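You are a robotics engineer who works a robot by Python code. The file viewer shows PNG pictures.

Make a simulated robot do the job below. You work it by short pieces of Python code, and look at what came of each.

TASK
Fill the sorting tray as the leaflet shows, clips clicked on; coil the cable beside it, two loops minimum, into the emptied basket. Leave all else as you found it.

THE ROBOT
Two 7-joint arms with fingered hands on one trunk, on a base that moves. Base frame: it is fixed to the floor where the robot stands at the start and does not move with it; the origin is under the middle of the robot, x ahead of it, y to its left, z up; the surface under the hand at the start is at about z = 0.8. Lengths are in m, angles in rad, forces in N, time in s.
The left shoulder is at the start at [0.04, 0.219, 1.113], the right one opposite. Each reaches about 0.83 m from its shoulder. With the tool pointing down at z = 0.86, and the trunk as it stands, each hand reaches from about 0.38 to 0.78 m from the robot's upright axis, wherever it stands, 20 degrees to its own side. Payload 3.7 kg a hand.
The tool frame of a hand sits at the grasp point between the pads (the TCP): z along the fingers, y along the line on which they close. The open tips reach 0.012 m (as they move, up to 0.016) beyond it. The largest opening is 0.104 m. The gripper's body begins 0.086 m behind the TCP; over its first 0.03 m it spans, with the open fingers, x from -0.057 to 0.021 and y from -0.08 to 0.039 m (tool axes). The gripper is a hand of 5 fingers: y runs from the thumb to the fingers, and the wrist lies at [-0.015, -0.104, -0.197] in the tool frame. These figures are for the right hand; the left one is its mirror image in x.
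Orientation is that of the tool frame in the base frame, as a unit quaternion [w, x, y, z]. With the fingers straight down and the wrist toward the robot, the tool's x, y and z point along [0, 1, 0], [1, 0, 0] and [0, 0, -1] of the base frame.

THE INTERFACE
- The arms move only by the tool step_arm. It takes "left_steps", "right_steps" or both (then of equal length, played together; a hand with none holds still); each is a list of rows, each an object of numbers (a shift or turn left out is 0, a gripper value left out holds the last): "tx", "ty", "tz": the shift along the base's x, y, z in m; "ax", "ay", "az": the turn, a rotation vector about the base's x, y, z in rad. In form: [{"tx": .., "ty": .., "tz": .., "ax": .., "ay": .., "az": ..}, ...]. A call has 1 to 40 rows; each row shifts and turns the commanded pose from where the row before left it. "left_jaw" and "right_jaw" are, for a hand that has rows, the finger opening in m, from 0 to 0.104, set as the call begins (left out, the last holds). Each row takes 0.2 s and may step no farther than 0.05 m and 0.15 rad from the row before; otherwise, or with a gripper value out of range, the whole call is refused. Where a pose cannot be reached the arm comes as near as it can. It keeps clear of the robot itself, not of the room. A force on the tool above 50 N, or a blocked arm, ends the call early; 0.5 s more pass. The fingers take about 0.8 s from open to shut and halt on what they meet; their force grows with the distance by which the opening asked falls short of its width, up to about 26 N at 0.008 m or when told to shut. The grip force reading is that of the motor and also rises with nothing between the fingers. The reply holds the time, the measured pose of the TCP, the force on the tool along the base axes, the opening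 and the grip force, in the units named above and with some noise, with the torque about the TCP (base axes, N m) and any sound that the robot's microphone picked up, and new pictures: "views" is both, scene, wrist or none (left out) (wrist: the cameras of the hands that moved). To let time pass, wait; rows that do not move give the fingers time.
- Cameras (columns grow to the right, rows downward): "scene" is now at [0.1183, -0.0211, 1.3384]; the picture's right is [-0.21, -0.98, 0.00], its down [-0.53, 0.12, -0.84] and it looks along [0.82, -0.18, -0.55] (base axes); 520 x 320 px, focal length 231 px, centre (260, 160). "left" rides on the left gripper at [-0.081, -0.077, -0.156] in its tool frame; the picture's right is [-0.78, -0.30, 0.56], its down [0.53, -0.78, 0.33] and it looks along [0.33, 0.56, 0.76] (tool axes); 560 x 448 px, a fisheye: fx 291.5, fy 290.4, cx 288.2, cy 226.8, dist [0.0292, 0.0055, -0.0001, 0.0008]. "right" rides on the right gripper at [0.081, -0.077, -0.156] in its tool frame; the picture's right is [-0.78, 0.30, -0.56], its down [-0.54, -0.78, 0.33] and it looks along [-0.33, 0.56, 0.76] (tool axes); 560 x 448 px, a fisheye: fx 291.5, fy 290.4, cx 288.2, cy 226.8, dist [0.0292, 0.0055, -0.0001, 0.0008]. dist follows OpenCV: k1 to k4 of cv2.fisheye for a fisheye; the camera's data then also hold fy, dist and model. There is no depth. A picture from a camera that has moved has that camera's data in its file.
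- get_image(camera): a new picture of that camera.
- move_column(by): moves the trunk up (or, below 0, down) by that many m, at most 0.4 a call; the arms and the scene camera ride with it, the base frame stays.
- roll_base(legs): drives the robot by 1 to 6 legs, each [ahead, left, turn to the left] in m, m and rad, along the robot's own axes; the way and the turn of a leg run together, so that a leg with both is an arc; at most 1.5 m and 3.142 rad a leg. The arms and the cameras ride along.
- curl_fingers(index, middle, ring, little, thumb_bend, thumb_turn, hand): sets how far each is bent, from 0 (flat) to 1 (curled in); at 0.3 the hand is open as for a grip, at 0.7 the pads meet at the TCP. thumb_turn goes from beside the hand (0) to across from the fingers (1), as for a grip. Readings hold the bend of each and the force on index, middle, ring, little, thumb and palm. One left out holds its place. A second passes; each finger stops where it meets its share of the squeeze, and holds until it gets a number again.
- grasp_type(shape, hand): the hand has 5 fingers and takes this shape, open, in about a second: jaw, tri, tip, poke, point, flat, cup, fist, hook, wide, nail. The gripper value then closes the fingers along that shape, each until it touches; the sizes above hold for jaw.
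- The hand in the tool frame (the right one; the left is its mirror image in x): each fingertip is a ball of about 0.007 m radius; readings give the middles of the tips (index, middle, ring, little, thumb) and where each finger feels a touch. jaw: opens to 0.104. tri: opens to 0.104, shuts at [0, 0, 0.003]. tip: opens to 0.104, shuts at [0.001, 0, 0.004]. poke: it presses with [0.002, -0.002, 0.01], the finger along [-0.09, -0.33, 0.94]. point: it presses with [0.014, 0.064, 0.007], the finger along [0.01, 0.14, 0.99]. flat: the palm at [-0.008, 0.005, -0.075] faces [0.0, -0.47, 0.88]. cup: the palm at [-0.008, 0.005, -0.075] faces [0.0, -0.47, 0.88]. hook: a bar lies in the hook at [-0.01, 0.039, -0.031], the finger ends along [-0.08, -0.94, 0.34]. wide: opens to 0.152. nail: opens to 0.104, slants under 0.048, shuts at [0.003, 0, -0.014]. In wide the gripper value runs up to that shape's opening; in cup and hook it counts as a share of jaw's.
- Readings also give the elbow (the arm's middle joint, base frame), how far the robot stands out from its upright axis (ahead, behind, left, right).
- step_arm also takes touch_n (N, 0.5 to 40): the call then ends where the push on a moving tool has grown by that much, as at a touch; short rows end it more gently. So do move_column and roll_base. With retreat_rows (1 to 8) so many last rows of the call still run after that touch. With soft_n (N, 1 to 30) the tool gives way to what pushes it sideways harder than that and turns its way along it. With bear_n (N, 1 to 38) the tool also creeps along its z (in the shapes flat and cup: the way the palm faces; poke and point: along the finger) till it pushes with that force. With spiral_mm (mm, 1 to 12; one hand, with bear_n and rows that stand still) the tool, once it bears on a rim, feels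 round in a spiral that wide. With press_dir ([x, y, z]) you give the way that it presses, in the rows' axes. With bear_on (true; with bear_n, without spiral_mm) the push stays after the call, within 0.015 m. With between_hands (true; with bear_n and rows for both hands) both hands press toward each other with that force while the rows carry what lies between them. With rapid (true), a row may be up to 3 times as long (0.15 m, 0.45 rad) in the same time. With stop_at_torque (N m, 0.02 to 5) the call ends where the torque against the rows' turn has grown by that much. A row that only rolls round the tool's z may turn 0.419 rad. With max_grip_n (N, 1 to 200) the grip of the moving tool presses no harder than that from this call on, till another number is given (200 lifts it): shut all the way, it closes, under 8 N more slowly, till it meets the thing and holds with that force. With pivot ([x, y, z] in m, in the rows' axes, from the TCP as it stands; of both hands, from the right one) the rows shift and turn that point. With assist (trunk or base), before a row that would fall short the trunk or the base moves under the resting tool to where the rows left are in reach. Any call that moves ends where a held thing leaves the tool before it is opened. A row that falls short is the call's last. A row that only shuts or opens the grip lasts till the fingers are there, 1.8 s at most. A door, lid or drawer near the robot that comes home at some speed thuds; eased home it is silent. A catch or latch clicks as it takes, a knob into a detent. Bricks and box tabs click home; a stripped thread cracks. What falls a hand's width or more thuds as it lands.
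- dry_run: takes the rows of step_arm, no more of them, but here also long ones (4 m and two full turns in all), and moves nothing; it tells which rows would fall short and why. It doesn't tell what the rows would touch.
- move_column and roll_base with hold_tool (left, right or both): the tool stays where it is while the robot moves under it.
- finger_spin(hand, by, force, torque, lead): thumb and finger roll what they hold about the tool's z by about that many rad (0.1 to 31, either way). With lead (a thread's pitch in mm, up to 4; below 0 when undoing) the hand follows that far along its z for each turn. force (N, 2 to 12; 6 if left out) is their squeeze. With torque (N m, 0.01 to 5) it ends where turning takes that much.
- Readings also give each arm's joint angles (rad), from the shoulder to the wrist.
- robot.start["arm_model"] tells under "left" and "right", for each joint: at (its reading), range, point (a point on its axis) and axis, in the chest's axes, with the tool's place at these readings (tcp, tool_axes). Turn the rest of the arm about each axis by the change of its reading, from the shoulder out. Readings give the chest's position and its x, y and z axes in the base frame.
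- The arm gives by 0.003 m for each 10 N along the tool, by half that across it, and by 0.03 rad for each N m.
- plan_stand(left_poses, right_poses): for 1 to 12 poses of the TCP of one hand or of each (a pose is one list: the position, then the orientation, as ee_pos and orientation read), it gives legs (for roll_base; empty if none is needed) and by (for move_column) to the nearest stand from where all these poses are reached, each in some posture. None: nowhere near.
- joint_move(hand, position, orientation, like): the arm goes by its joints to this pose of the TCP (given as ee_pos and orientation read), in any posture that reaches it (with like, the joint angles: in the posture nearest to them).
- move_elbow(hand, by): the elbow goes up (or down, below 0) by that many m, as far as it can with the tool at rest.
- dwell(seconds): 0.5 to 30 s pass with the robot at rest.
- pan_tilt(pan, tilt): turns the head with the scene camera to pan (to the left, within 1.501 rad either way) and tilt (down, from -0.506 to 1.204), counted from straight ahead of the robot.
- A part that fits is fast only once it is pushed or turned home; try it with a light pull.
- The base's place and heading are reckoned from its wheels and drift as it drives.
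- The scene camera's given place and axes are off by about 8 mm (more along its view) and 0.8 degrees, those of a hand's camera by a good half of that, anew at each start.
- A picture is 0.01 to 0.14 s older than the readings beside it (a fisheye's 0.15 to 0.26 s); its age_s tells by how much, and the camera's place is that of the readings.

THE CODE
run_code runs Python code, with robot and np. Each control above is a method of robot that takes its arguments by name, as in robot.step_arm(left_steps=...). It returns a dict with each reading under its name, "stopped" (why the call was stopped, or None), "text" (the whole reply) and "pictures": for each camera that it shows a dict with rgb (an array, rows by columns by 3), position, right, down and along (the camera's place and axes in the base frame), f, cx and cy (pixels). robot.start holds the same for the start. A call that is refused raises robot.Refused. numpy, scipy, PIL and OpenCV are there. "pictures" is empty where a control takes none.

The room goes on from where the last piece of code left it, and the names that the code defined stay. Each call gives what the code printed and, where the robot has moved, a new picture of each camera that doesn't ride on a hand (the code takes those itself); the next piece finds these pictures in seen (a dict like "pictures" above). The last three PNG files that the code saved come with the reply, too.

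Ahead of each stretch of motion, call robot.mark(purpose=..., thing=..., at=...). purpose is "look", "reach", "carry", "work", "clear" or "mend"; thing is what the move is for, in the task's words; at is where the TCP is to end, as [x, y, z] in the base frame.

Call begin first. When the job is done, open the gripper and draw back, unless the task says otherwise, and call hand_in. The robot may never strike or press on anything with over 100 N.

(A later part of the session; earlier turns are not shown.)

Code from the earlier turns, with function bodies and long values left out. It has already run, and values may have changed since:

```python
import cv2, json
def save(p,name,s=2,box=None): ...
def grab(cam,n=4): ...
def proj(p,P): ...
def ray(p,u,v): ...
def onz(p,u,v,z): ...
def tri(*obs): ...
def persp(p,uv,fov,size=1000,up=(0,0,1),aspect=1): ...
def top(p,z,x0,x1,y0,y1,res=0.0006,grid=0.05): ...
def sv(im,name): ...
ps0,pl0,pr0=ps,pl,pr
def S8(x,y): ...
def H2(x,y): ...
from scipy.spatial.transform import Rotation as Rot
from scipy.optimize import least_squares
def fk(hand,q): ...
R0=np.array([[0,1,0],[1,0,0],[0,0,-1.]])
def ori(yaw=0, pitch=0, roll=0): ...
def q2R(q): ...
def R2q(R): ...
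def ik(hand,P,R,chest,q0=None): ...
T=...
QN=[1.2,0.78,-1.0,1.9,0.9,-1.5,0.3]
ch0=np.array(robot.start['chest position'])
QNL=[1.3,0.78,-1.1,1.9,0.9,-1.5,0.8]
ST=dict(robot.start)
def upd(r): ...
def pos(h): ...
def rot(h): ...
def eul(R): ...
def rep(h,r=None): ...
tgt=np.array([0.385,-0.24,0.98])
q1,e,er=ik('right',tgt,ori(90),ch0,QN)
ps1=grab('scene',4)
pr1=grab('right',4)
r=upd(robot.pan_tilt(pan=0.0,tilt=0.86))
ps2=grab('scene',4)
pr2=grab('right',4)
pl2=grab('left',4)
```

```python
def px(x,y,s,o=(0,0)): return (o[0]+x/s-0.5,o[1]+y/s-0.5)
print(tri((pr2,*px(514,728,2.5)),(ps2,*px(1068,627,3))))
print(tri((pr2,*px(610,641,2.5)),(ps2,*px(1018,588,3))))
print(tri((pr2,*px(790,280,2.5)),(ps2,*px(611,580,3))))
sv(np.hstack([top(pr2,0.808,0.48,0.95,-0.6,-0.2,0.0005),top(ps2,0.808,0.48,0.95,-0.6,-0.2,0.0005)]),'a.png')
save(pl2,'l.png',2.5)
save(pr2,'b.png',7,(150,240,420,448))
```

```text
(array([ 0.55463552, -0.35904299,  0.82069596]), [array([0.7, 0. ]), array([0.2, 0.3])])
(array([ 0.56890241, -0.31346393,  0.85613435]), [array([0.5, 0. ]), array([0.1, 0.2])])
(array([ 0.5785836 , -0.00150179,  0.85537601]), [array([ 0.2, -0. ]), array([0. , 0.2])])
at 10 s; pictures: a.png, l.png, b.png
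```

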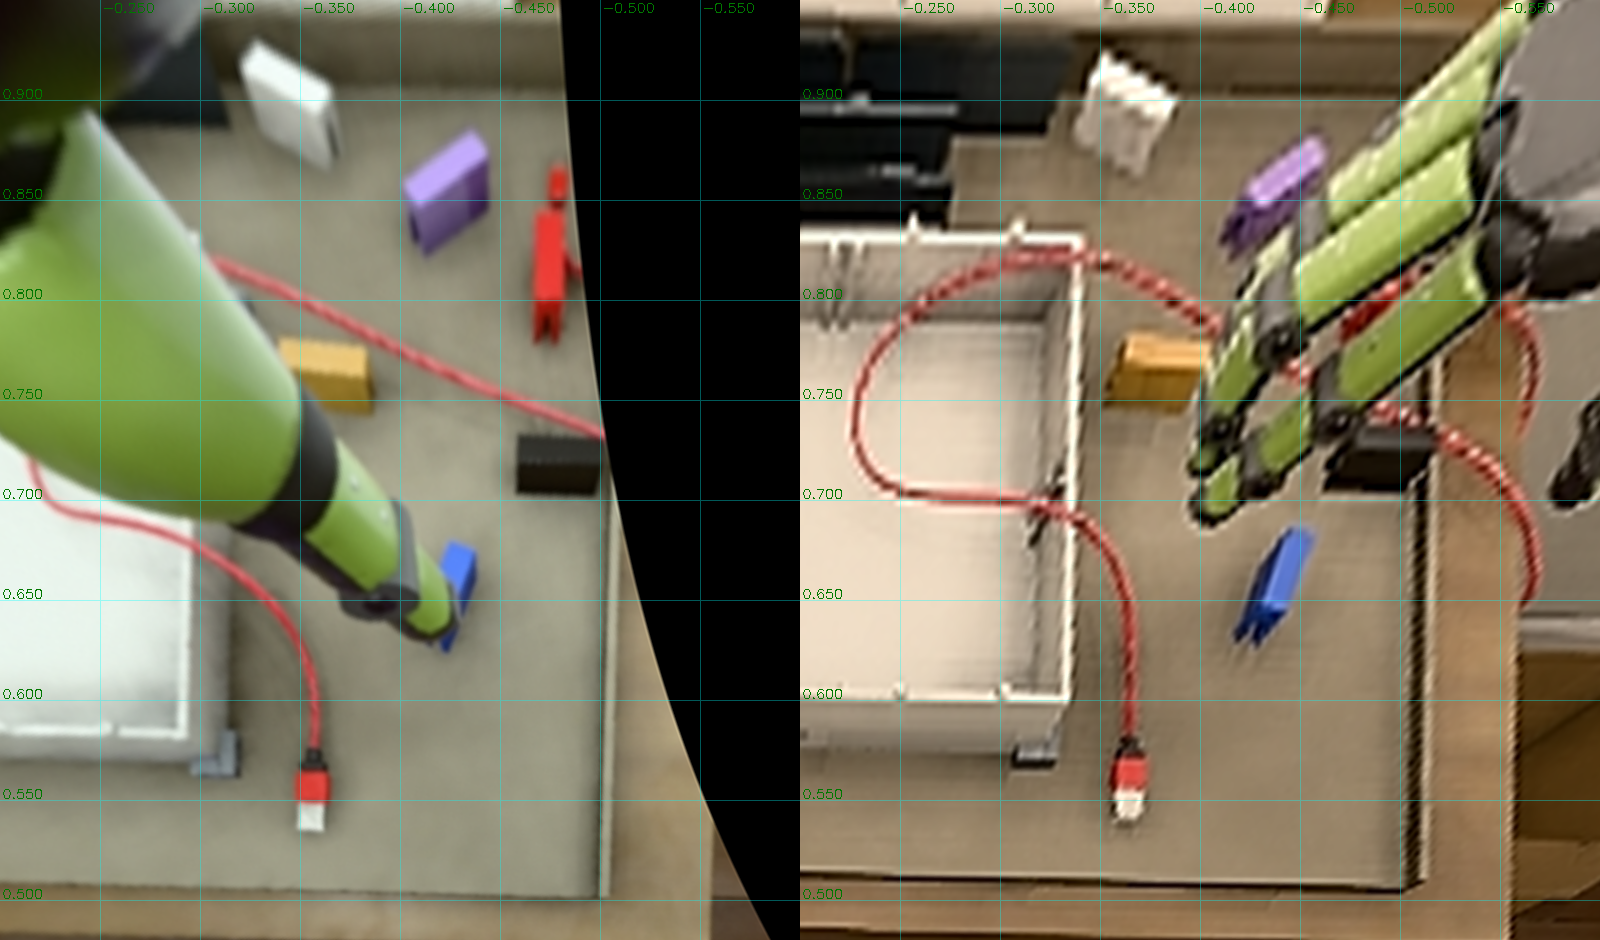

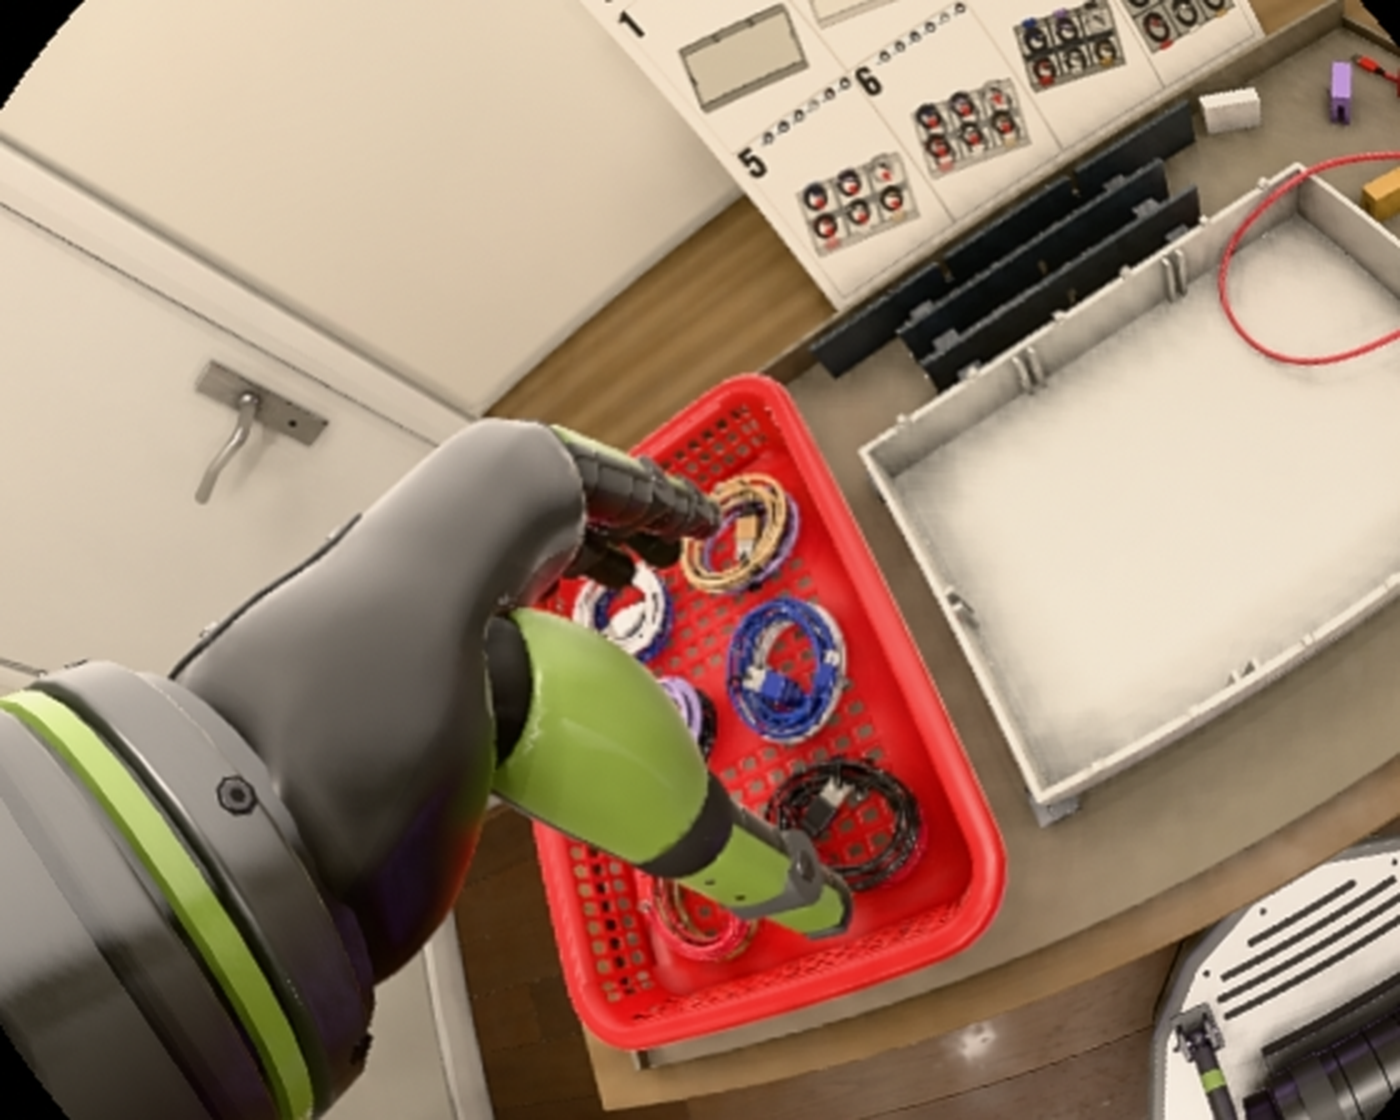

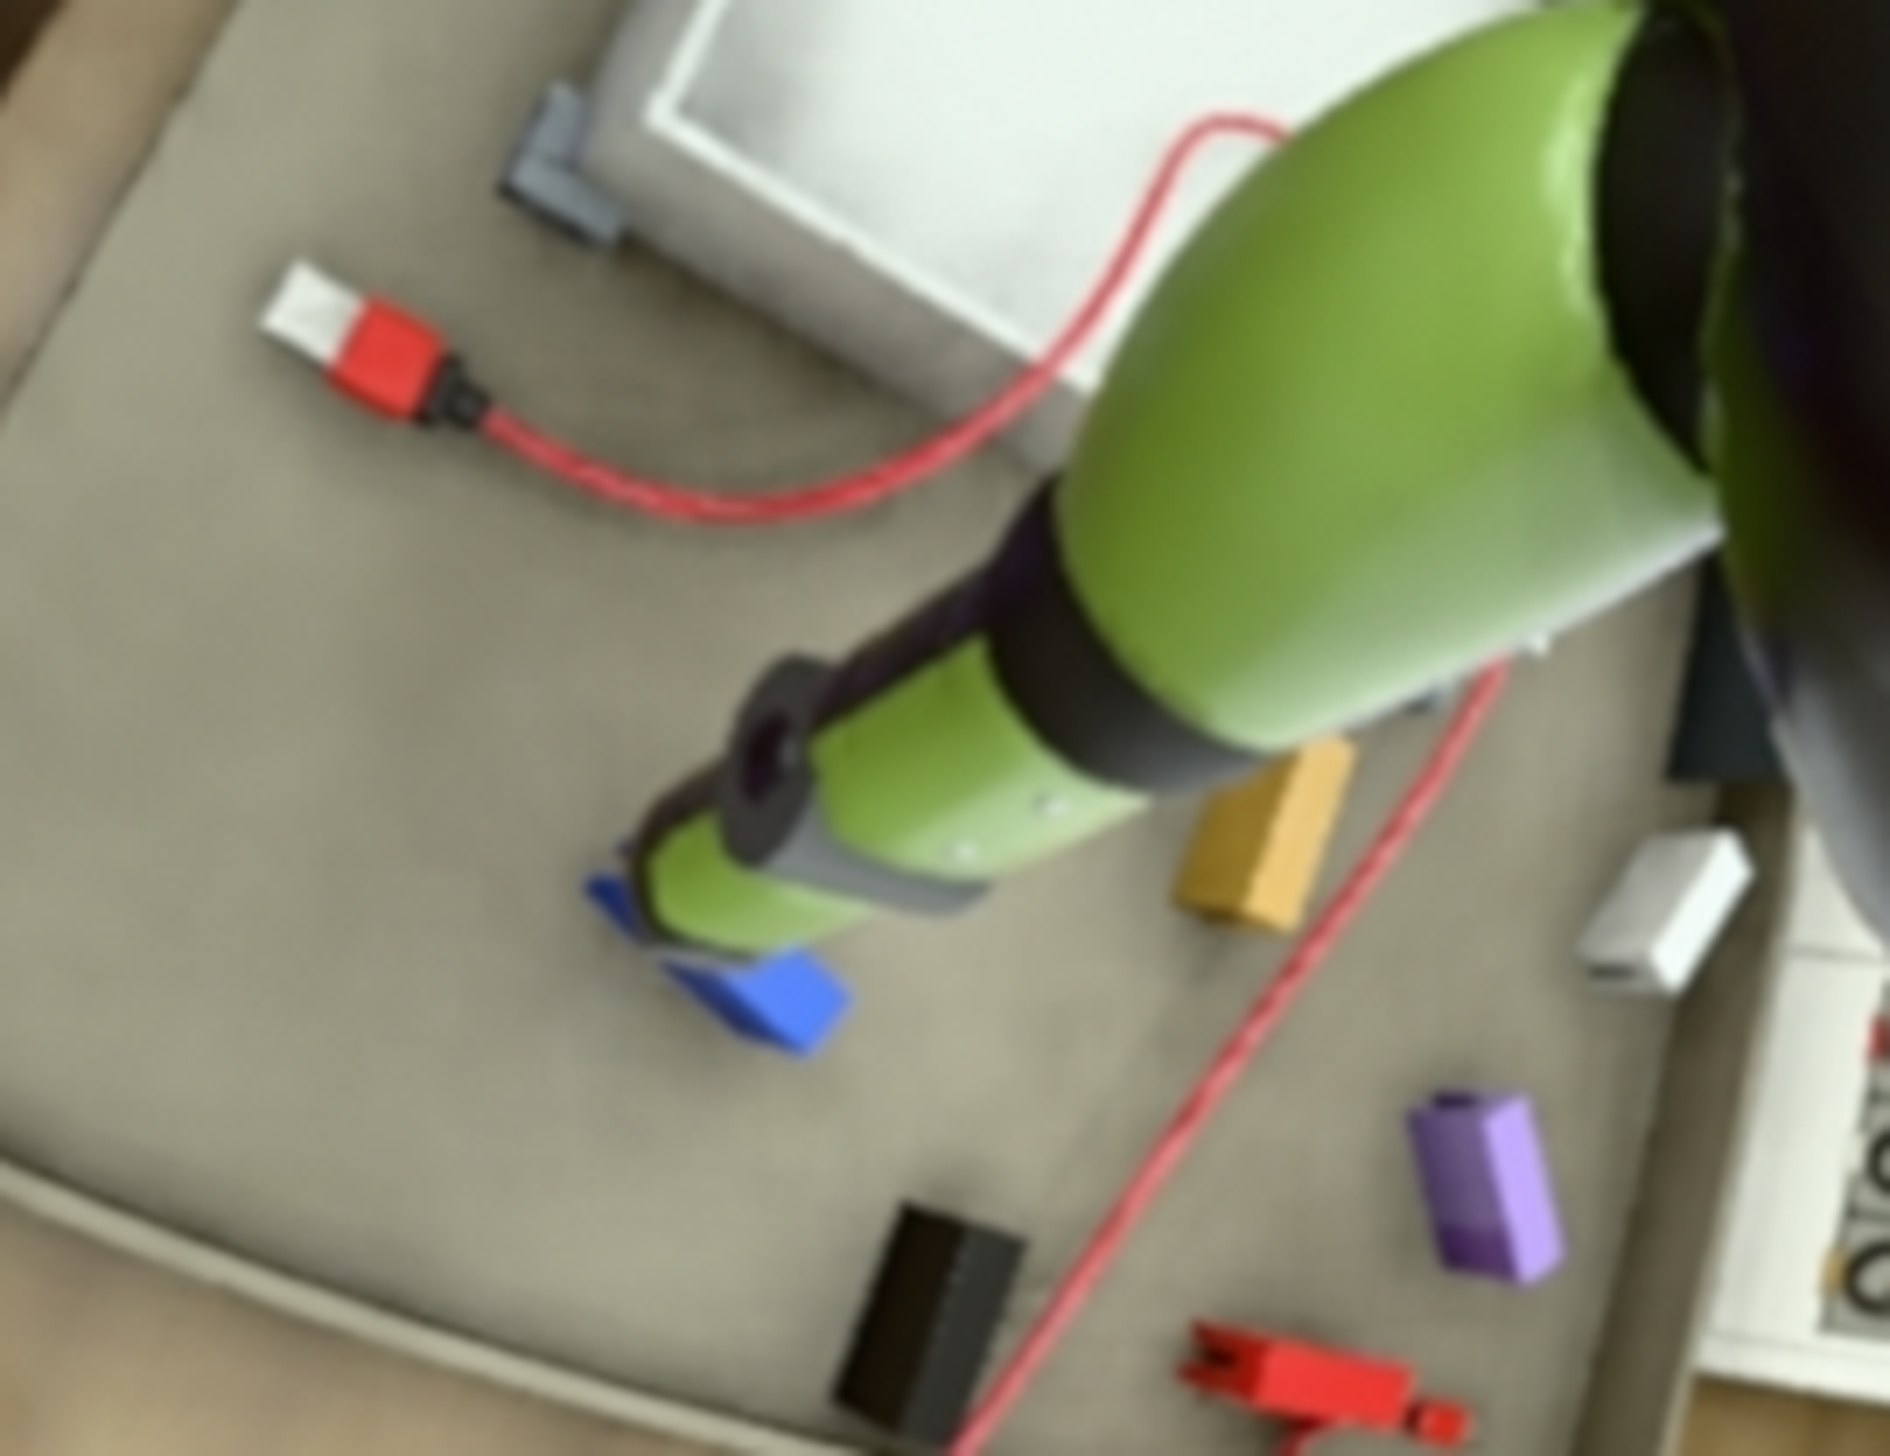

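```python
from scipy.interpolate import PchipInterpolator, CubicSpline
from scipy.spatial.transform import Slerp
CMD={}
def cmd(h):
    # commanded pose if it agrees with the measured one, else the measured
    if h in CMD and np.linalg.norm(CMD[h][0]-pos(h))<0.004 and Rot.from_matrix(CMD[h][1]@rot(h).T).magnitude()<0.04: return CMD[h]
    return pos(h),rot(h)
def path(h,wps,v=0.18,w=0.55,n=None,ease=True,start=None):
    P0,Rs=start if start is not None else cmd(h)
    Ps=[np.array(P0,float)];Rl=[Rs]
    for wp in wps:
        if isinstance(wp,tuple) and len(wp)==2: Ps.append(np.array(wp[0],float));Rl.append(wp[1] if wp[1] is not None else Rl[-1])
        else: Ps.append(np.array(wp,float));Rl.append(Rl[-1])
    Ps=np.array(Ps);RR=Rot.from_matrix(np.array(Rl))
    seg=[max(np.linalg.norm(Ps[i+1]-Ps[i])/v,(RR[i+1]*RR[i].inv()).magnitude()/w,1e-3) for i in range(len(Ps)-1)]
    t=np.r_[0,np.cumsum(seg)];fp=PchipInterpolator(t,Ps) if len(t)>2 else (lambda s:Ps[0]+np.outer(s/t[-1],Ps[1]-Ps[0]));fr=Slerp(t,RR)
    N=n or max(1,int(np.ceil(t[-1]/0.2))+(1 if ease and t[-1]>0.3 else 0))
    while True:
        wts=np.ones(N)
        if ease and N>=3: wts[0]=0.55;wts[-1]=0.45
        s=np.clip(np.r_[0,np.cumsum(wts)]/wts.sum()*t[-1],0,t[-1])
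        P=fp(s);Rr=fr(s)
        dP=np.diff(P,axis=0);dR=(Rr[1:]*Rr[:-1].inv()).as_rotvec()
        if n or (np.linalg.norm(dP,axis=1).max()<0.049 and np.linalg.norm(dR,axis=1).max()<0.148): break
        N+=1
    rows=[dict(tx=float(a[0]),ty=float(a[1]),tz=float(a[2]),ax=float(b[0]),ay=float(b[1]),az=float(b[2])) for a,b in zip(dP,dR)]
    return rows,(Ps[-1],Rl[-1])
ZERO=dict(tx=0.,ty=0.,tz=0.)
def go(h,*wps,jaw=None,v=0.18,w=0.55,n=None,ease=True,still=0,quiet=False,**kw):
    rows,end=path(h,wps,v,w,n,ease) if wps else ([],cmd(h))
    rows=rows+[dict(ZERO) for _ in range(still)]
    a={h+'_steps':rows}
    if jaw is not None: a[h+'_jaw']=jaw
    r=upd(robot.step_arm(**a,**kw))
    if r.get('stopped') or 'bear_n' in kw or 'soft_n' in kw: CMD.pop(h,None)
    else: CMD[h]=end
    if not quiet: rep(h,r)
    return r
def go2(lw,rw,ljaw=None,rjaw=None,v=0.18,w=0.55,**kw):
    N=max(len(path('left',lw,v,w)[0]),len(path('right',rw,v,w)[0]))
    rl,el=path('left',lw,v,w,N);rr,er=path('right',rw,v,w,N)
    a=dict(left_steps=rl,right_steps=rr)
    if ljaw is not None:a['left_jaw']=ljaw
    if rjaw is not None:a['right_jaw']=rjaw
    r=upd(robot.step_arm(**a,**kw))
    if r.get('stopped'): CMD.clear()
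    else: CMD['left']=el;CMD['right']=er
    rep('left');rep('right',r);return r
def dry(h,*wps,**k):
    rows,_=path(h,wps,**k);r=robot.dry_run(**{h+'_steps':rows});print(len(rows),r['text'][:700])
def tips(h): return pos(h)+np.array(ST[h+'_fingertips'])@rot(h).T
PIC={}
def snap(name,cams=('scene','left','right'),n=3):
    out=[]
    for c in cams:
        p=grab(c,n);p['cam']=c
        if c!='scene': p['tcp']=pos(c);p['R']=rot(c);p['tips']=np.array(ST[c+'_fingertips'])
        PIC[name+c[0]]=p;out.append(p)
    return out
for k,p,c in [('0s',ps0,'scene'),('0l',pl0,'left'),('0r',pr0,'right'),('1s',ps1,'scene'),('1r',pr1,'right'),('2s',ps2,'scene'),('2l',pl2,'left'),('2r',pr2,'right')]:
    p['cam']=c;PIC[k]=p
robot.mark(purpose='reach',thing='cable (its plug)',at=[0.555,-0.358,0.82])
r=upd(robot.grasp_type(shape='nail',hand='right'));rep('right',r);print(ST['right_fingertips'],ST['right_bend'])
r=go('right',((0.553,-0.361,0.89),ori(90)),jaw=0.028);print(ST['right_fingertips'],ST['right_bend'])
s,l,rr=snap('3');save(s,'s.png',6,(270,110,480,260));save(rr,'r.png',2.5)
```

```text
r [ 0.5647 -0.3723  0.9794] [89.5 -0.1  0.2] F [0.5, -0.1, 0.5] M [0.01, -0.02, -0.01] gap 0.1034 gf 0.0 ff [0.1, 0.0, 0.0, 0.0, 0.0, 0.1] 
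[[-0.0007, 0.0588, 0.003], [-0.0088, -0.0041, -0.0422], [-0.0257, -0.0079, -0.0504], [-0.0376, -0.0088, -0.0561], [-0.0007, -0.0597, 0.0016]] [0.3, 0.9, 0.92, 0.92, 0.3, 0.97]
r [ 0.5543 -0.3625  0.8893] [90.  -0.1 -0.1] F [-0.2, 0.6, 0.2] M [0.02, -0.04, -0.02] gap 0.0317 gf 5.3 ff [0.1, 0.0, 0.0, 0.0, 0.1, 0.0]  | right joints allow a turn about the tool's z of: [3.142, -2.618]
[[0.0024, 0.021, -0.0143], [-0.0093, -0.0042, -0.0474], [-0.0247, -0.0078, -0.0551], [-0.0363, -0.0076, -0.0628], [0.0015, -0.0238, -0.0143]] [0.71, 0.93, 0.95, 0.96, 0.47, 1.0]
at 12 s; pictures: scene, s.png, r.png
```

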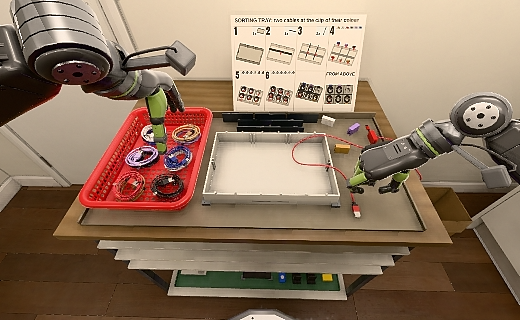

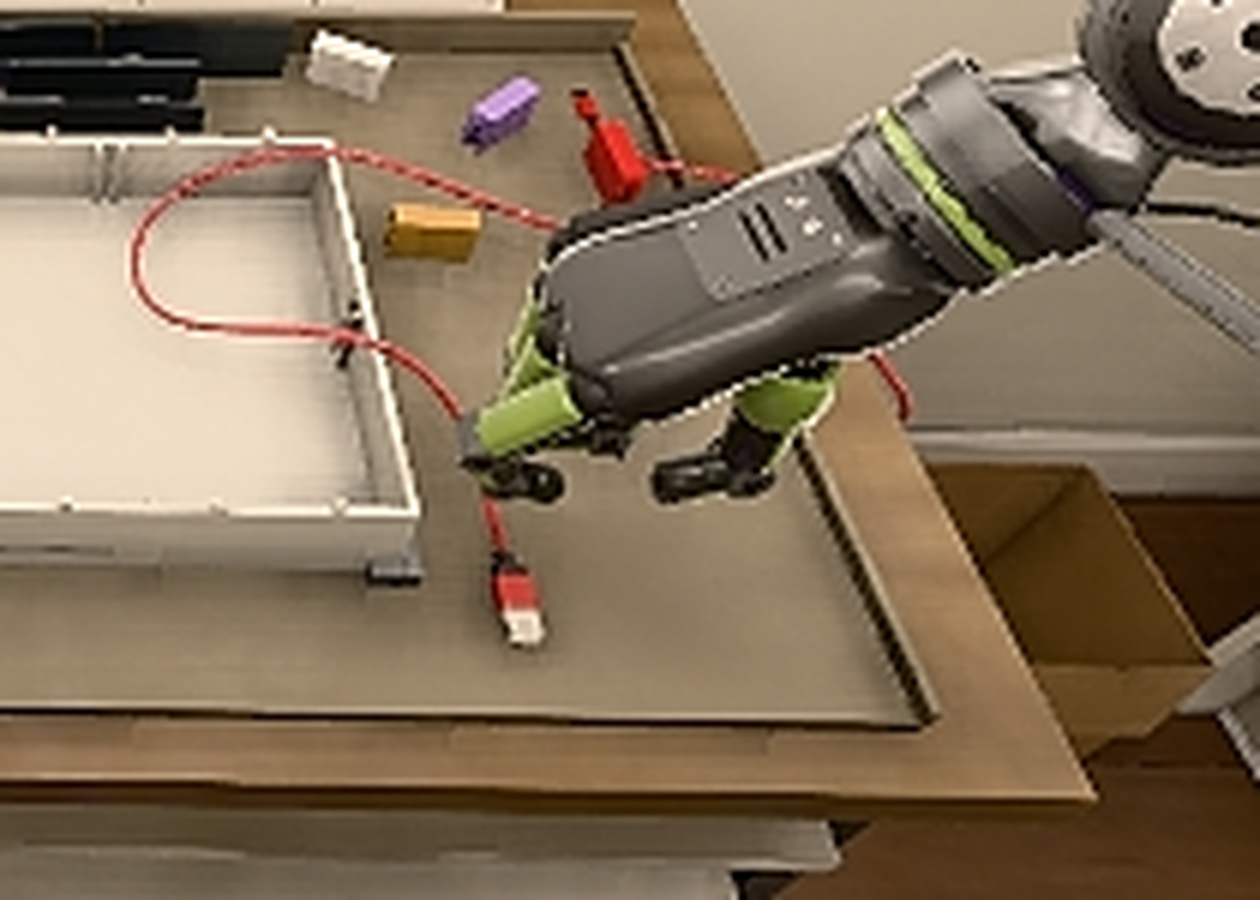

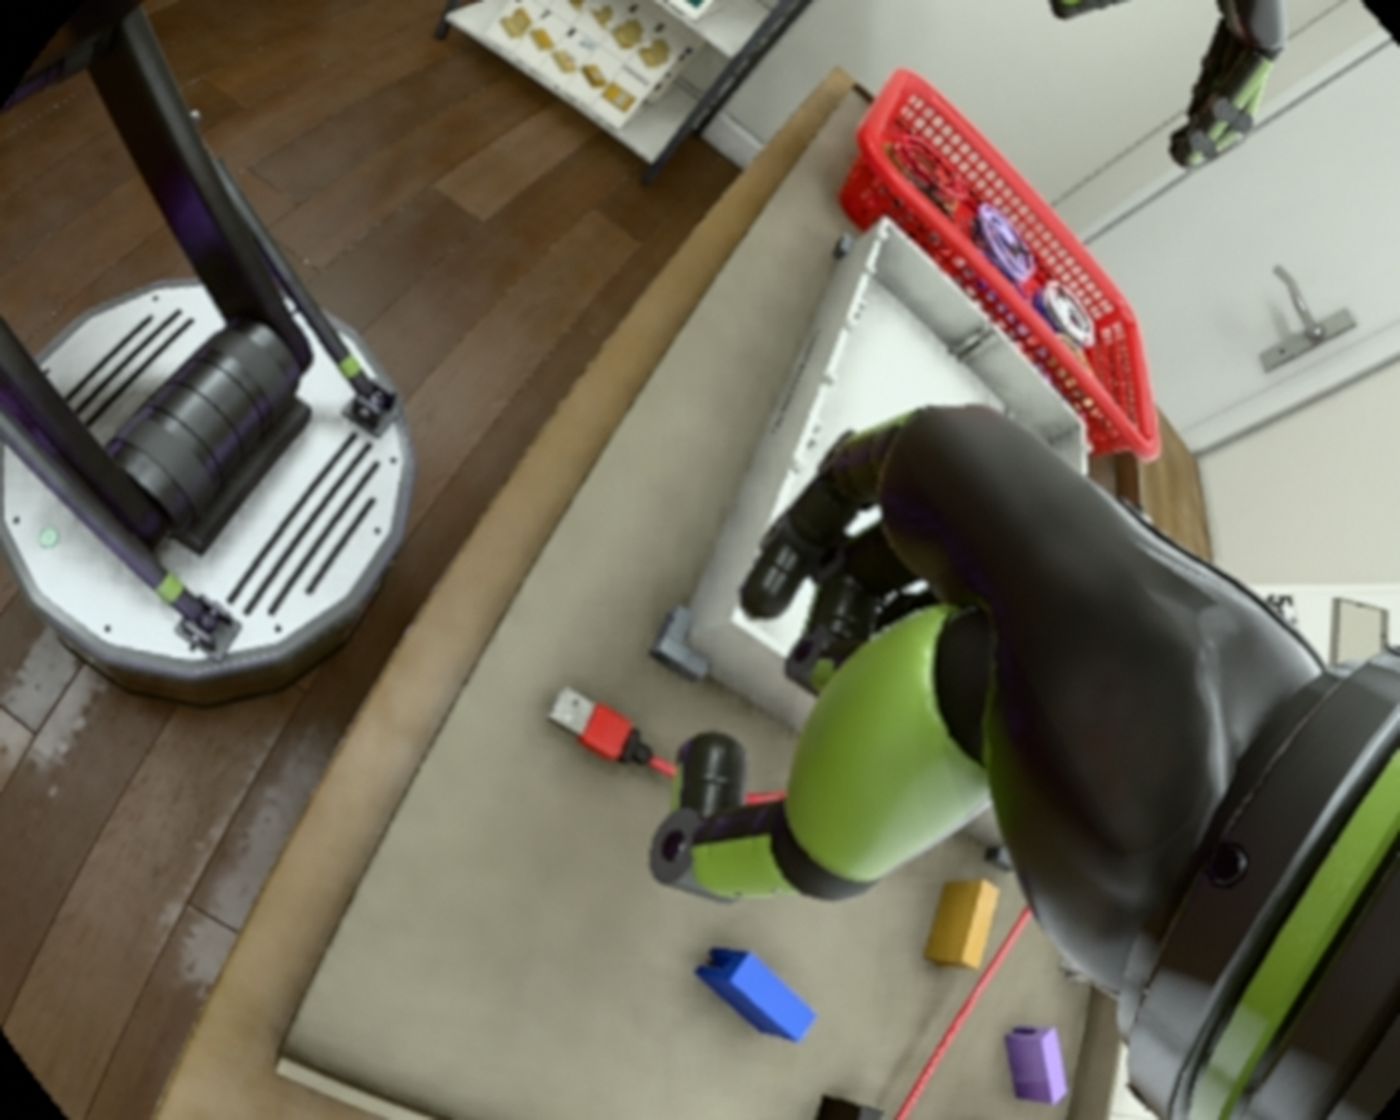

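```python
def show(p,box,s=6,pts=(),lines=(),circ=(),name=None,gamma=1.0):
    x0,y0,x1,y1=box
    M=np.array([[s,0,-(x0-0.5)*s-0.5],[0,s,-(y0-0.5)*s-0.5]],float)
    im=cv2.warpAffine(p['rgb'],M,(int((x1-x0)*s),int((y1-y0)*s)),flags=cv2.INTER_CUBIC)
    if gamma!=1: im=(255*(im/255.)**gamma).astype(np.uint8)
    T=lambda uv:(np.asarray(uv)-[x0-0.5,y0-0.5])*s-0.5
    for P in pts:
        q=T(proj(p,P));cv2.drawMarker(im,tuple(int(round(a)) for a in q),(0,255,255),cv2.MARKER_CROSS,9,1)
    for L in lines:
        L=np.array(L,float);D=np.vstack([np.linspace(L[i],L[i+1],12) for i in range(len(L)-1)])
        cv2.polylines(im,[(T(proj(p,D))*16).astype(np.int32)],False,(0,255,0),1,cv2.LINE_AA,4)
    for c,rad in circ:
        d=c-p['position'];d/=np.linalg.norm(d);a=np.cross(d,[0,0.3,1]);a/=np.linalg.norm(a);b=np.cross(d,a);t=np.linspace(0,6.283,30)[:,None]
        cv2.polylines(im,[(T(proj(p,c+rad*(np.cos(t)*a+np.sin(t)*b)))*16).astype(np.int32)],False,(255,255,0),1,cv2.LINE_AA,4)
    if name: sv(im,name)
    return im
p=PIC['3r'];tp=tips('right')
show(p,(200,210,360,370),8,circ=[(tp[0],0.007),(tp[4],0.007),(tp[1],0.007)],name='a.png',gamma=0.7)
p=PIC['3s'];show(p,(320,160,420,230),12,circ=[(tp[0],0.007),(tp[4],0.007)],name='b.png',gamma=0.7)
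print(tri((PIC['2r'],*px(514,728,2.5)),(PIC['3r'],*px(607,731,2.5)),(PIC['3s'],*px(517,590,6,(270,110)))))
print(tri((PIC['2r'],*px(514,728,2.5)),(PIC['3r'],*px(607,731,2.5))))
print(tri((PIC['2r'],*px(265,968,2.5)),(PIC['3r'],*px(279,1066,2.5))))
print(tri((PIC['2r'],*px(610,641,2.5)),(PIC['3r'],*px(735,618,2.5))))
```

```text
(array([ 0.55419976, -0.35965771,  0.82112648]), [array([0.2, 0.3]), array([2.5, 0.1]), array([0.4, 1. ])])
(array([ 0.55689873, -0.35580076,  0.80761384]), [array([-0. ,  0.1]), array([ 0. , -0.1])])
(array([ 0.50104606, -0.50043635,  0.81743434]), [array([-0.4,  0. ]), array([ 0.5, -0.1])])
(array([ 0.5730873 , -0.30664149,  0.84108041]), [array([0. , 0.2]), array([-0. , -0.2])])
at 12 s; pictures: a.png, b.png
```

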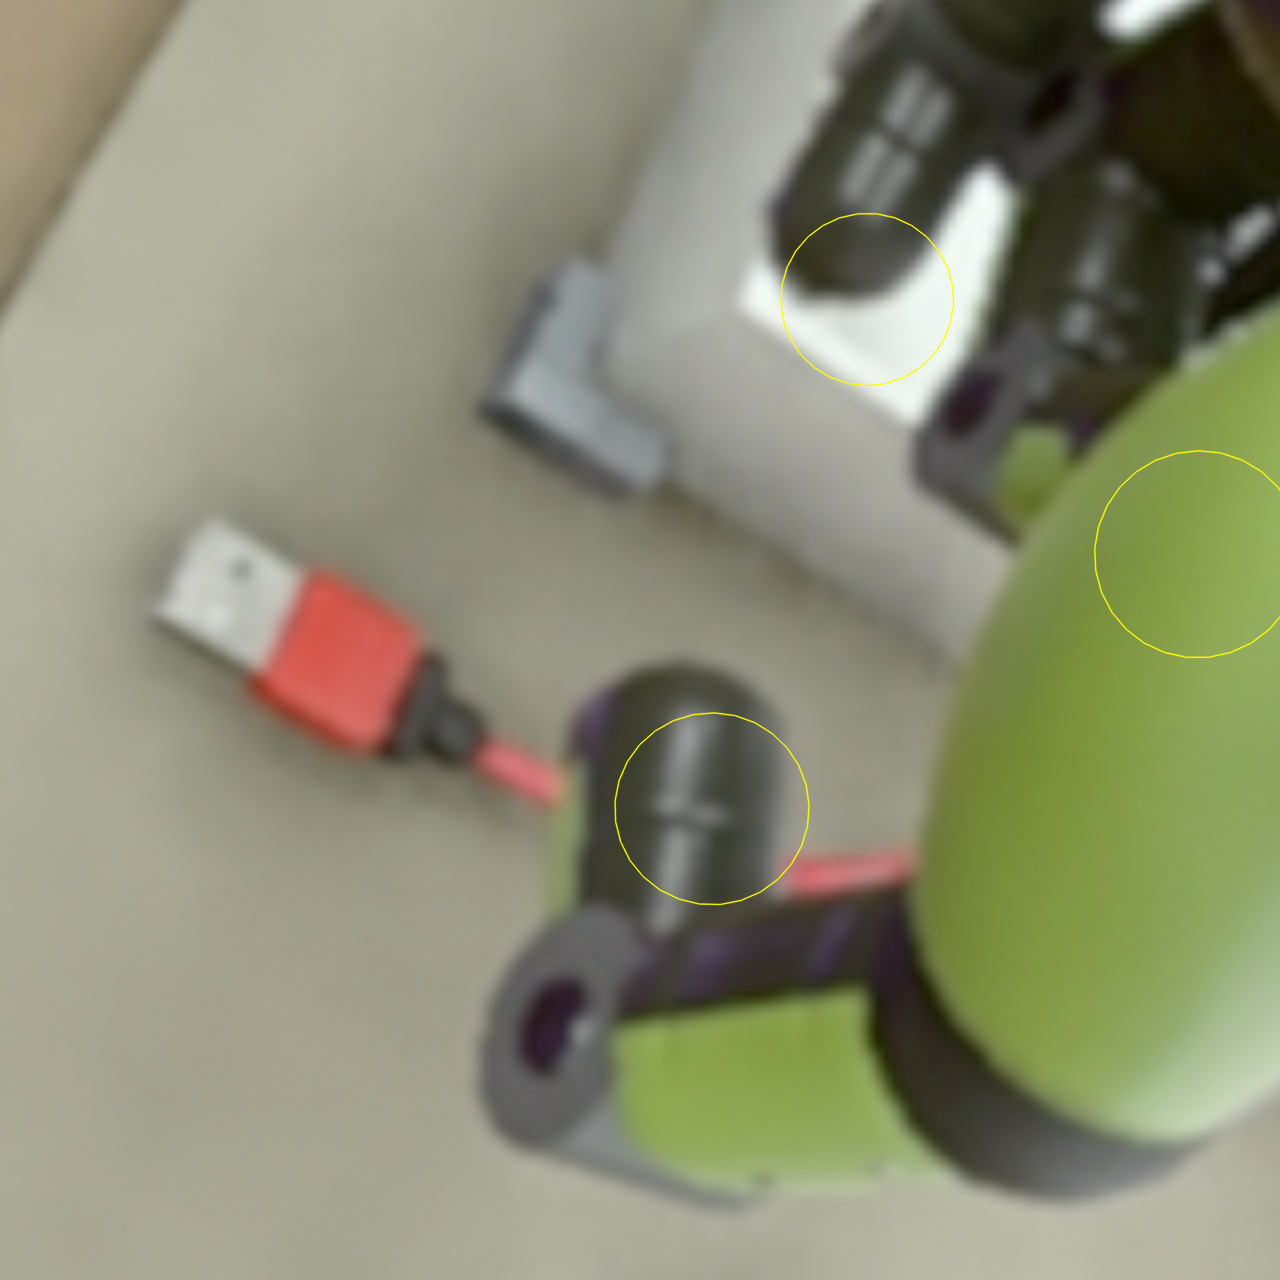

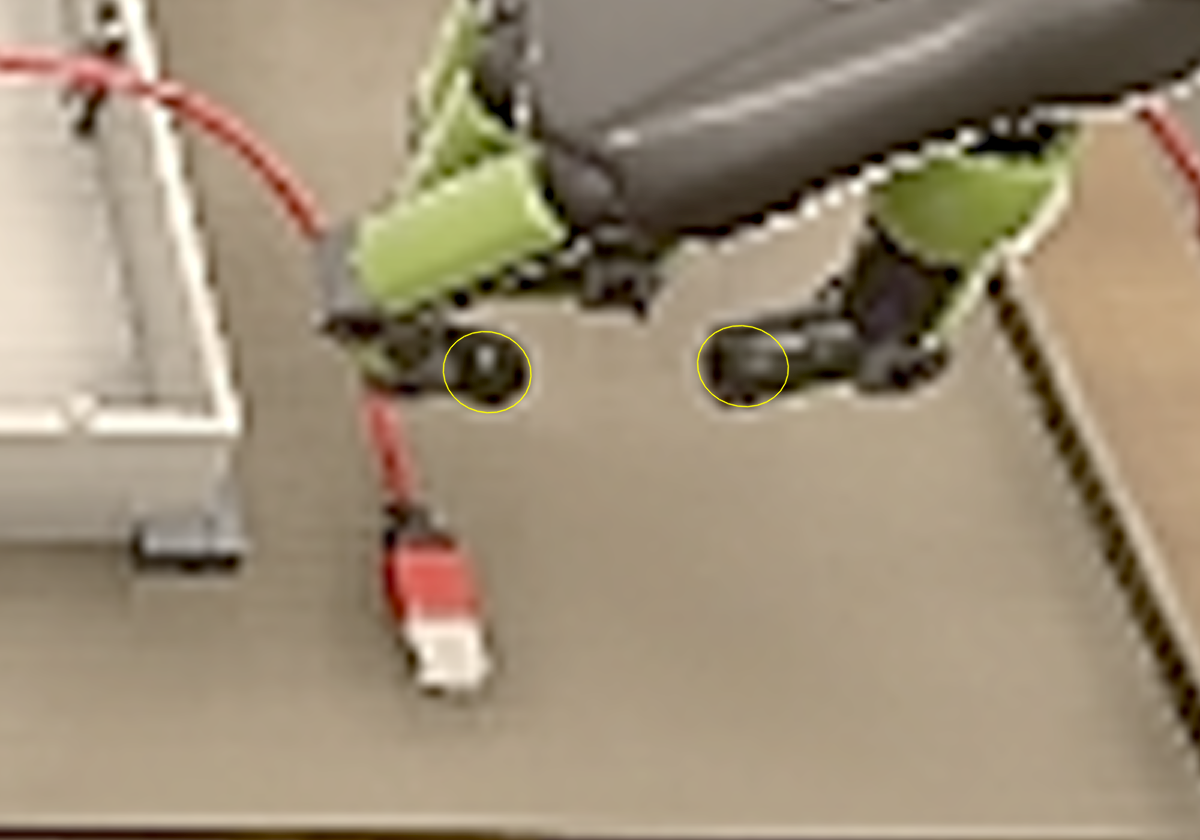

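```python
LM={'FL':(0.5786,-0.0015,0.854),'FR':(0.570,-0.3125,0.854),'BL':(0.785,-0.005,0.854),'BR':(0.778,-0.317,0.854),
'tabFR':(0.477,-0.556,0.805),'tabFL':(0.495,0.335,0.805),'matFR':(0.503,-0.503,0.817),'matFL':(0.52,0.288,0.817)}
def montage(keys,names,r=14,s=6,pics=None):
    rows=[]
    for k in keys:
        p=(pics or PIC)[k];row=[]
        for n in names:
            u,v=np.round(proj(p,LM[n])).astype(int)
            H,W=p['rgb'].shape[:2]
            if not(0<=u<W and 0<=v<H): row.append(np.zeros((2*r*s,2*r*s,3),np.uint8));continue
            im=show(p,(u-r,v-r,u+r,v+r),s,pts=[LM[n]])
            cv2.putText(im,f'{k} {n} {u-r},{v-r}',(2,12),0,0.4,(0,0,255),1);im[-1]=0;im[:,-1]=0
            row.append(im)
        rows.append(np.hstack(row))
    return np.vstack(rows)
sv(montage(['0s','0l','0r','1r','2s','2l','2r','3r'],list(LM)),'a.png')
save(PIC['1r'],'b.png',2)
```

```text
at 12 s; pictures: a.png, b.png
```

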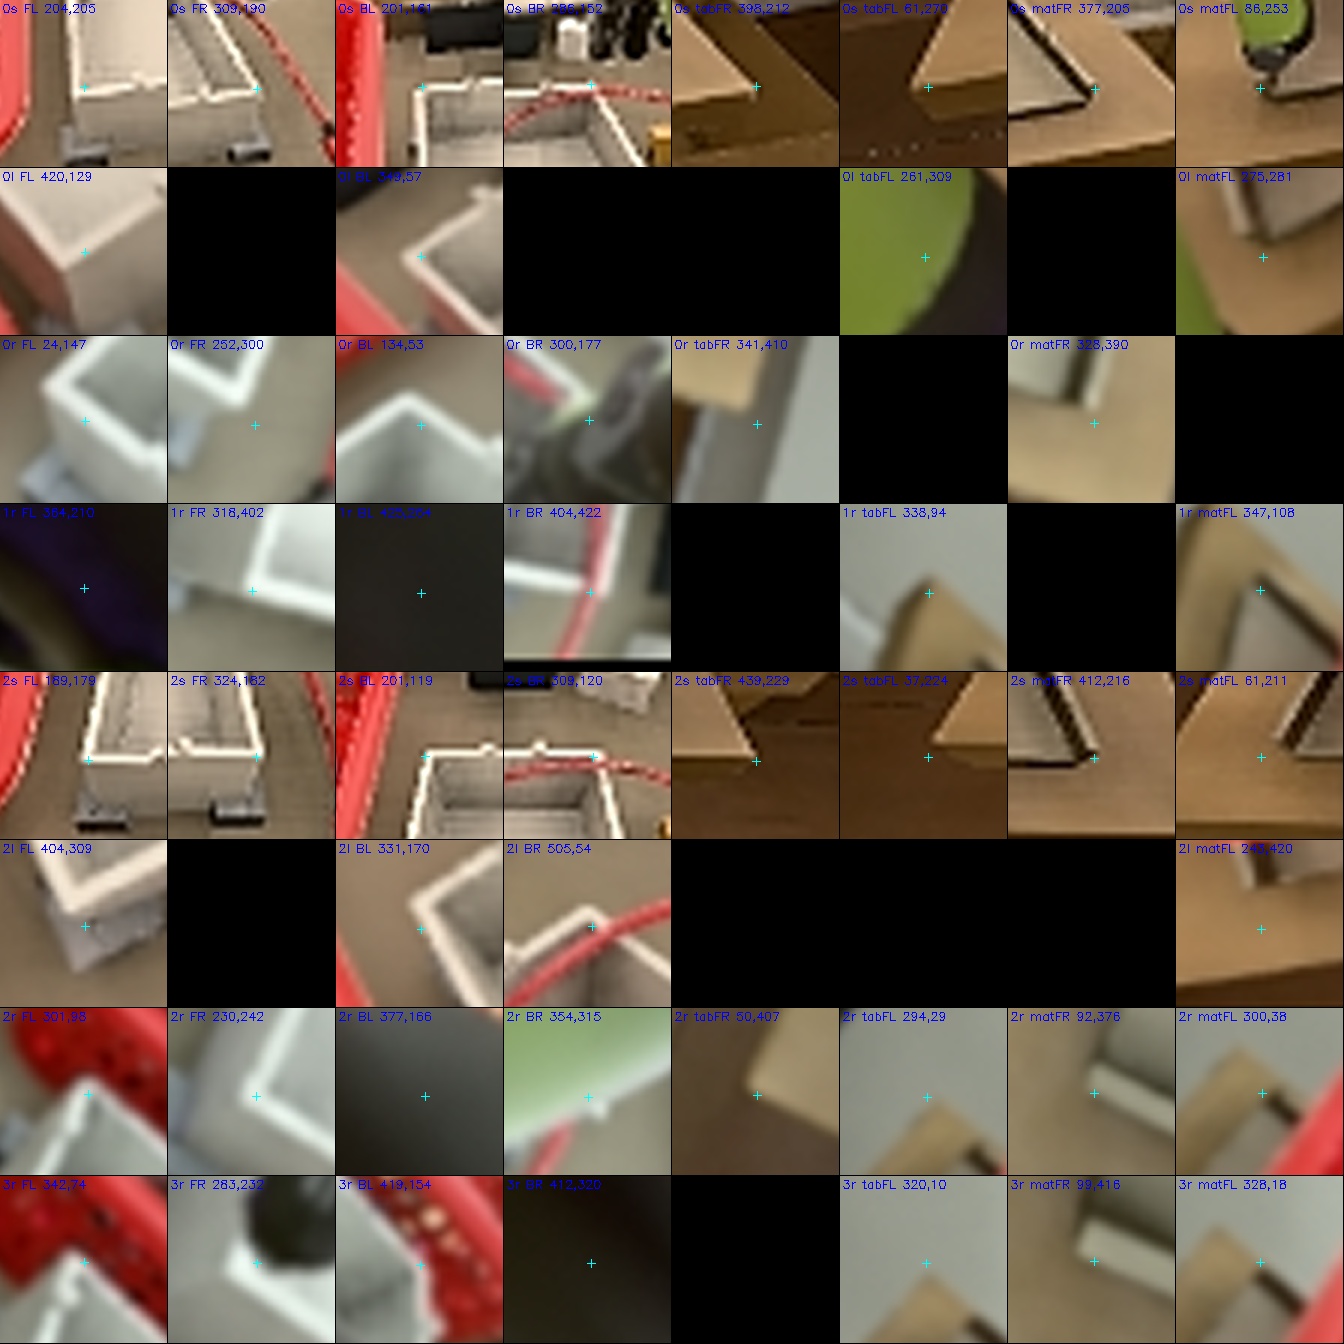

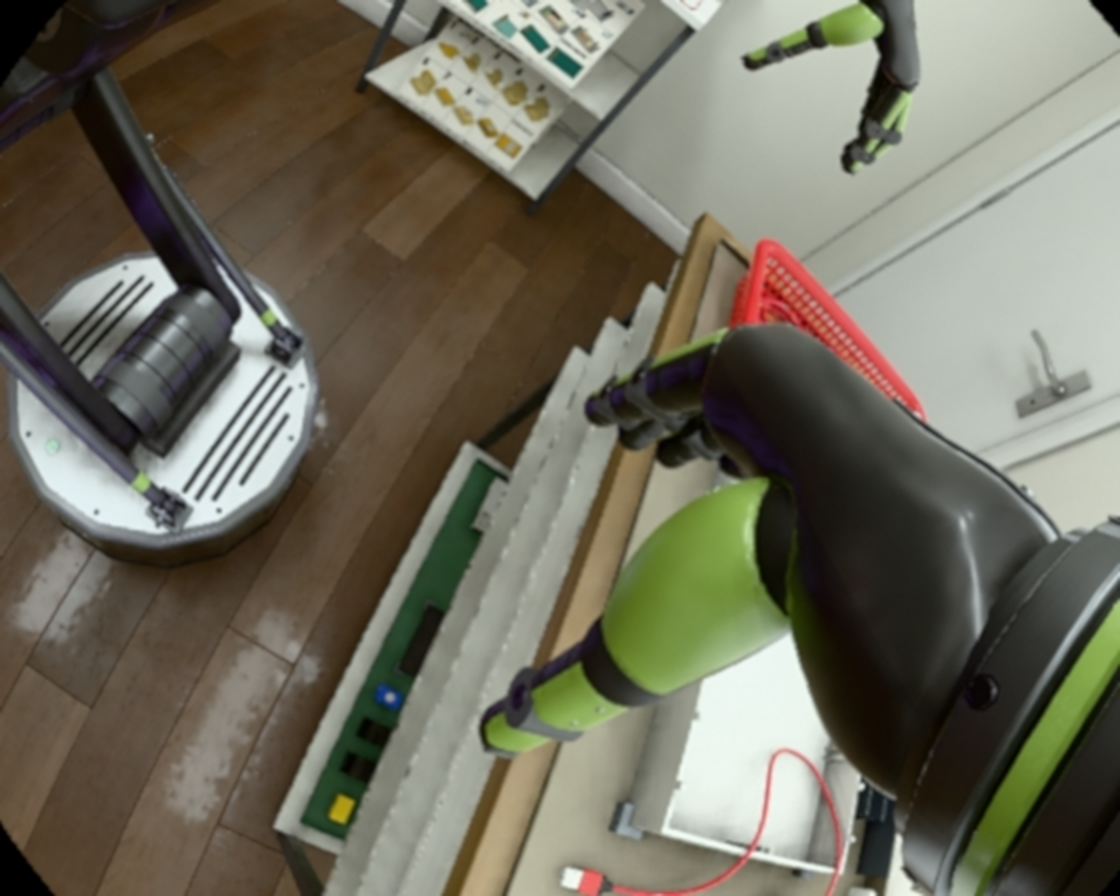

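```python
from scipy.ndimage import map_coordinates, gaussian_filter1d
OBS=[]
def ob(k,n,o,x,y,w=1): OBS.append((k,n,o[0]+x/6-0.5,o[1]+y/6-0.5,w))
for a in [('0s','FL',(204,205),77,97),('0s','FR',(309,190),89,88),('0s','BL',(201,161),82,88),('0s','BR',(286,152),92,84),('0s','tabFR',(398,212),83,91),('0s','tabFL',(61,270),73,89),
('0l','FL',(420,129),66,90),('0l','BL',(349,57),74,89),('0r','FL',(24,147),53,50),('0r','FR',(252,300),70,61),('0r','BL',(134,53),72,65),('0r','tabFR',(341,410),76,77),
('1r','FR',(316,402),87,81),('1r','BR',(404,422),97,83),('1r','tabFL',(338,94),90,72),
('2s','FL',(189,179),87,83),('2s','FR',(324,182),90,80),('2s','BL',(201,119),92,80),('2s','BR',(309,120),94,81),('2s','tabFR',(439,229),84,85),('2s','tabFL',(37,224),93,69),
('2l','FL',(404,309),72,62),('2l','BL',(331,170),83,63),('2l','BR',(505,54),85,72),('2r','FL',(301,98),89,77),('2r','FR',(230,242),80,88),('2r','tabFR',(50,407),75,81),('2r','tabFL',(294,29),99,88),
('3r','FL',(342,74),73,82),('3r','FR',(283,232),67,96),('3r','tabFL',(320,10),89,97)]: ob(*a)
FIX=[('3r',tips('right')[0],306.4,237.3,0.3),('3r',tips('right')[4],284.9,303.9,0.3),('3s',tips('right')[0],320+487/12-.5,160+368/12-.5,1),('3s',tips('right')[4],320+745/12-.5,160+363/12-.5,1)]
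RID=[]
CAL={'scene':np.zeros(6),'left':np.zeros(6),'right':np.zeros(6)};DR=np.zeros(3)
def cor(p,cal=None,dr=None,pre=False):
    c=(cal or CAL)[p['cam']];B=np.stack([p['right'],p['down'],p['along']],1)
    U,_,Vt=np.linalg.svd(B);B=U@Vt
    q=dict(p);P=p['position']+B@c[3:];B=B@Rot.from_rotvec(c[:3]).as_matrix()
    if pre:
        d=DR if dr is None else dr;Rz=Rot.from_rotvec([0,0,d[2]]).as_matrix();P=Rz@P+[d[0],d[1],0];B=Rz@B
    q['position']=P;q['right'],q['down'],q['along']=B.T;return q
def C(k): return cor(PIC[k],pre=k[0] in '01' and len(k)==2)
TR=np.array([0.678,-0.159,-0.022,0.312,0.208,0.852])
def tray(a,b,dz=0,t=None):
    t=TR if t is None else t;c,s=np.cos(t[2]),np.sin(t[2])
    return np.array([t[0]+c*a-s*b,t[1]+s*a+c*b,t[5]+dz])
def corners(t): return {'FL':tray(-t[4]/2,t[3]/2,0,t),'FR':tray(-t[4]/2,-t[3]/2,0,t),'BL':tray(t[4]/2,t[3]/2,0,t),'BR':tray(t[4]/2,-t[3]/2,0,t)}
EDG=[('FL','FR'),('FR','BR'),('BR','BL'),('BL','FL')]
def bundle():
    global TR,DR
    free=sorted({o[1] for o in OBS}-{'FL','FR','BL','BR'})
    x0=np.r_[CAL['scene'],CAL['left'],CAL['right'],DR,TR,np.ravel([LM[n] for n in free])]
    keys={o[0] for o in OBS}|{o[0] for o in FIX}|{o[0] for o in RID}
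    def f(x,split=False):
        cal={'scene':x[:6],'left':x[6:12],'right':x[12:18]};dr=x[18:21];t=x[21:27]
        L=corners(t);L.update({n:x[27+3*i:30+3*i] for i,n in enumerate(free)})
        cp={k:cor(PIC[k],cal,dr,k[0] in '01' and len(k)==2) for k in keys}
        r1=[(proj(cp[k],L[n])-[u,v])*w/0.5 for k,n,u,v,w in OBS]
        r2=[(proj(cp[k],P)-[u,v])*w/0.5 for k,P,u,v,w in FIX]
        r3=[]
        for k,e,D,w in RID:
            p=cp[k];B=np.stack([p['right'],p['down'],p['along']],1)
            n=np.cross(L[e[0]]-p['position'],L[e[1]]-p['position']);n/=np.linalg.norm(n)
            r3.append((D@B.T@n)*p['f']*w/0.25)
        pr=np.r_[x[:3]/0.01,x[3:6]/0.007,x[6:9]/0.006,x[9:12]/0.004,x[12:15]/0.006,x[15:18]/0.004,dr/[0.01,0.01,0.01]]
        if split: return r1,r2,r3
        return np.concatenate(r1+r2+r3+[pr])
    s=least_squares(f,x0,loss='soft_l1',f_scale=1.5,x_scale=0.01);x=s.x
    CAL.update({'scene':x[:6],'left':x[6:12],'right':x[12:18]});DR=x[18:21];TR=x[21:27]
    LM.update(corners(TR));LM.update({n:x[27+3*i:30+3*i] for i,n in enumerate(free)})
    sd=np.sqrt(np.diag(np.linalg.inv(s.jac.T@s.jac)))
    r1,r2,r3=f(x,True)
    print({k:np.round(v*1000,1) for k,v in CAL.items()},'drift',np.round(DR*1000,1));print('tray',np.round(TR,4),'sd',np.round(sd[21:27]*1000,1));print({n:np.round(LM[n],4) for n in free})
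    print('pt rms',np.sqrt(np.mean(np.square(r1)))*0.5,'fix',np.round(np.array(r2)*0.5,1).tolist())
    if r3: print('ridge',[(R[0],R[1][0]+R[1][1],len(r),round(float(np.mean(r)*0.25/R[3]),2)) for R,r in zip(RID,r3)])
bundle()
```

```text
{'scene': array([-2.1, -6.9,  5. ,  2.8, -1. , -2.2]), 'left': array([-1. ,  0.8,  0.3, -3. ,  2.9,  1.2]), 'right': array([ 0.5, -3.7,  6.1,  2.9,  5.2,  3.9])} drift [ 2.  -0.9 -2.5]
tray [ 0.6846 -0.1588 -0.0296  0.3186  0.2116  0.8482] sd [1.1 1.2 3.3 1.4 1.1 1.2]
{'tabFL': array([0.5052, 0.3514, 0.7969]), 'tabFR': array([ 0.4785, -0.5577,  0.7991])}
pt rms 0.4058399433665178 fix [[-0.5, 0.6], [-0.0, 0.0], [0.2, -0.2], [0.1, -0.4]]
at 12 s; pictures: none, as the robot has not moved
```

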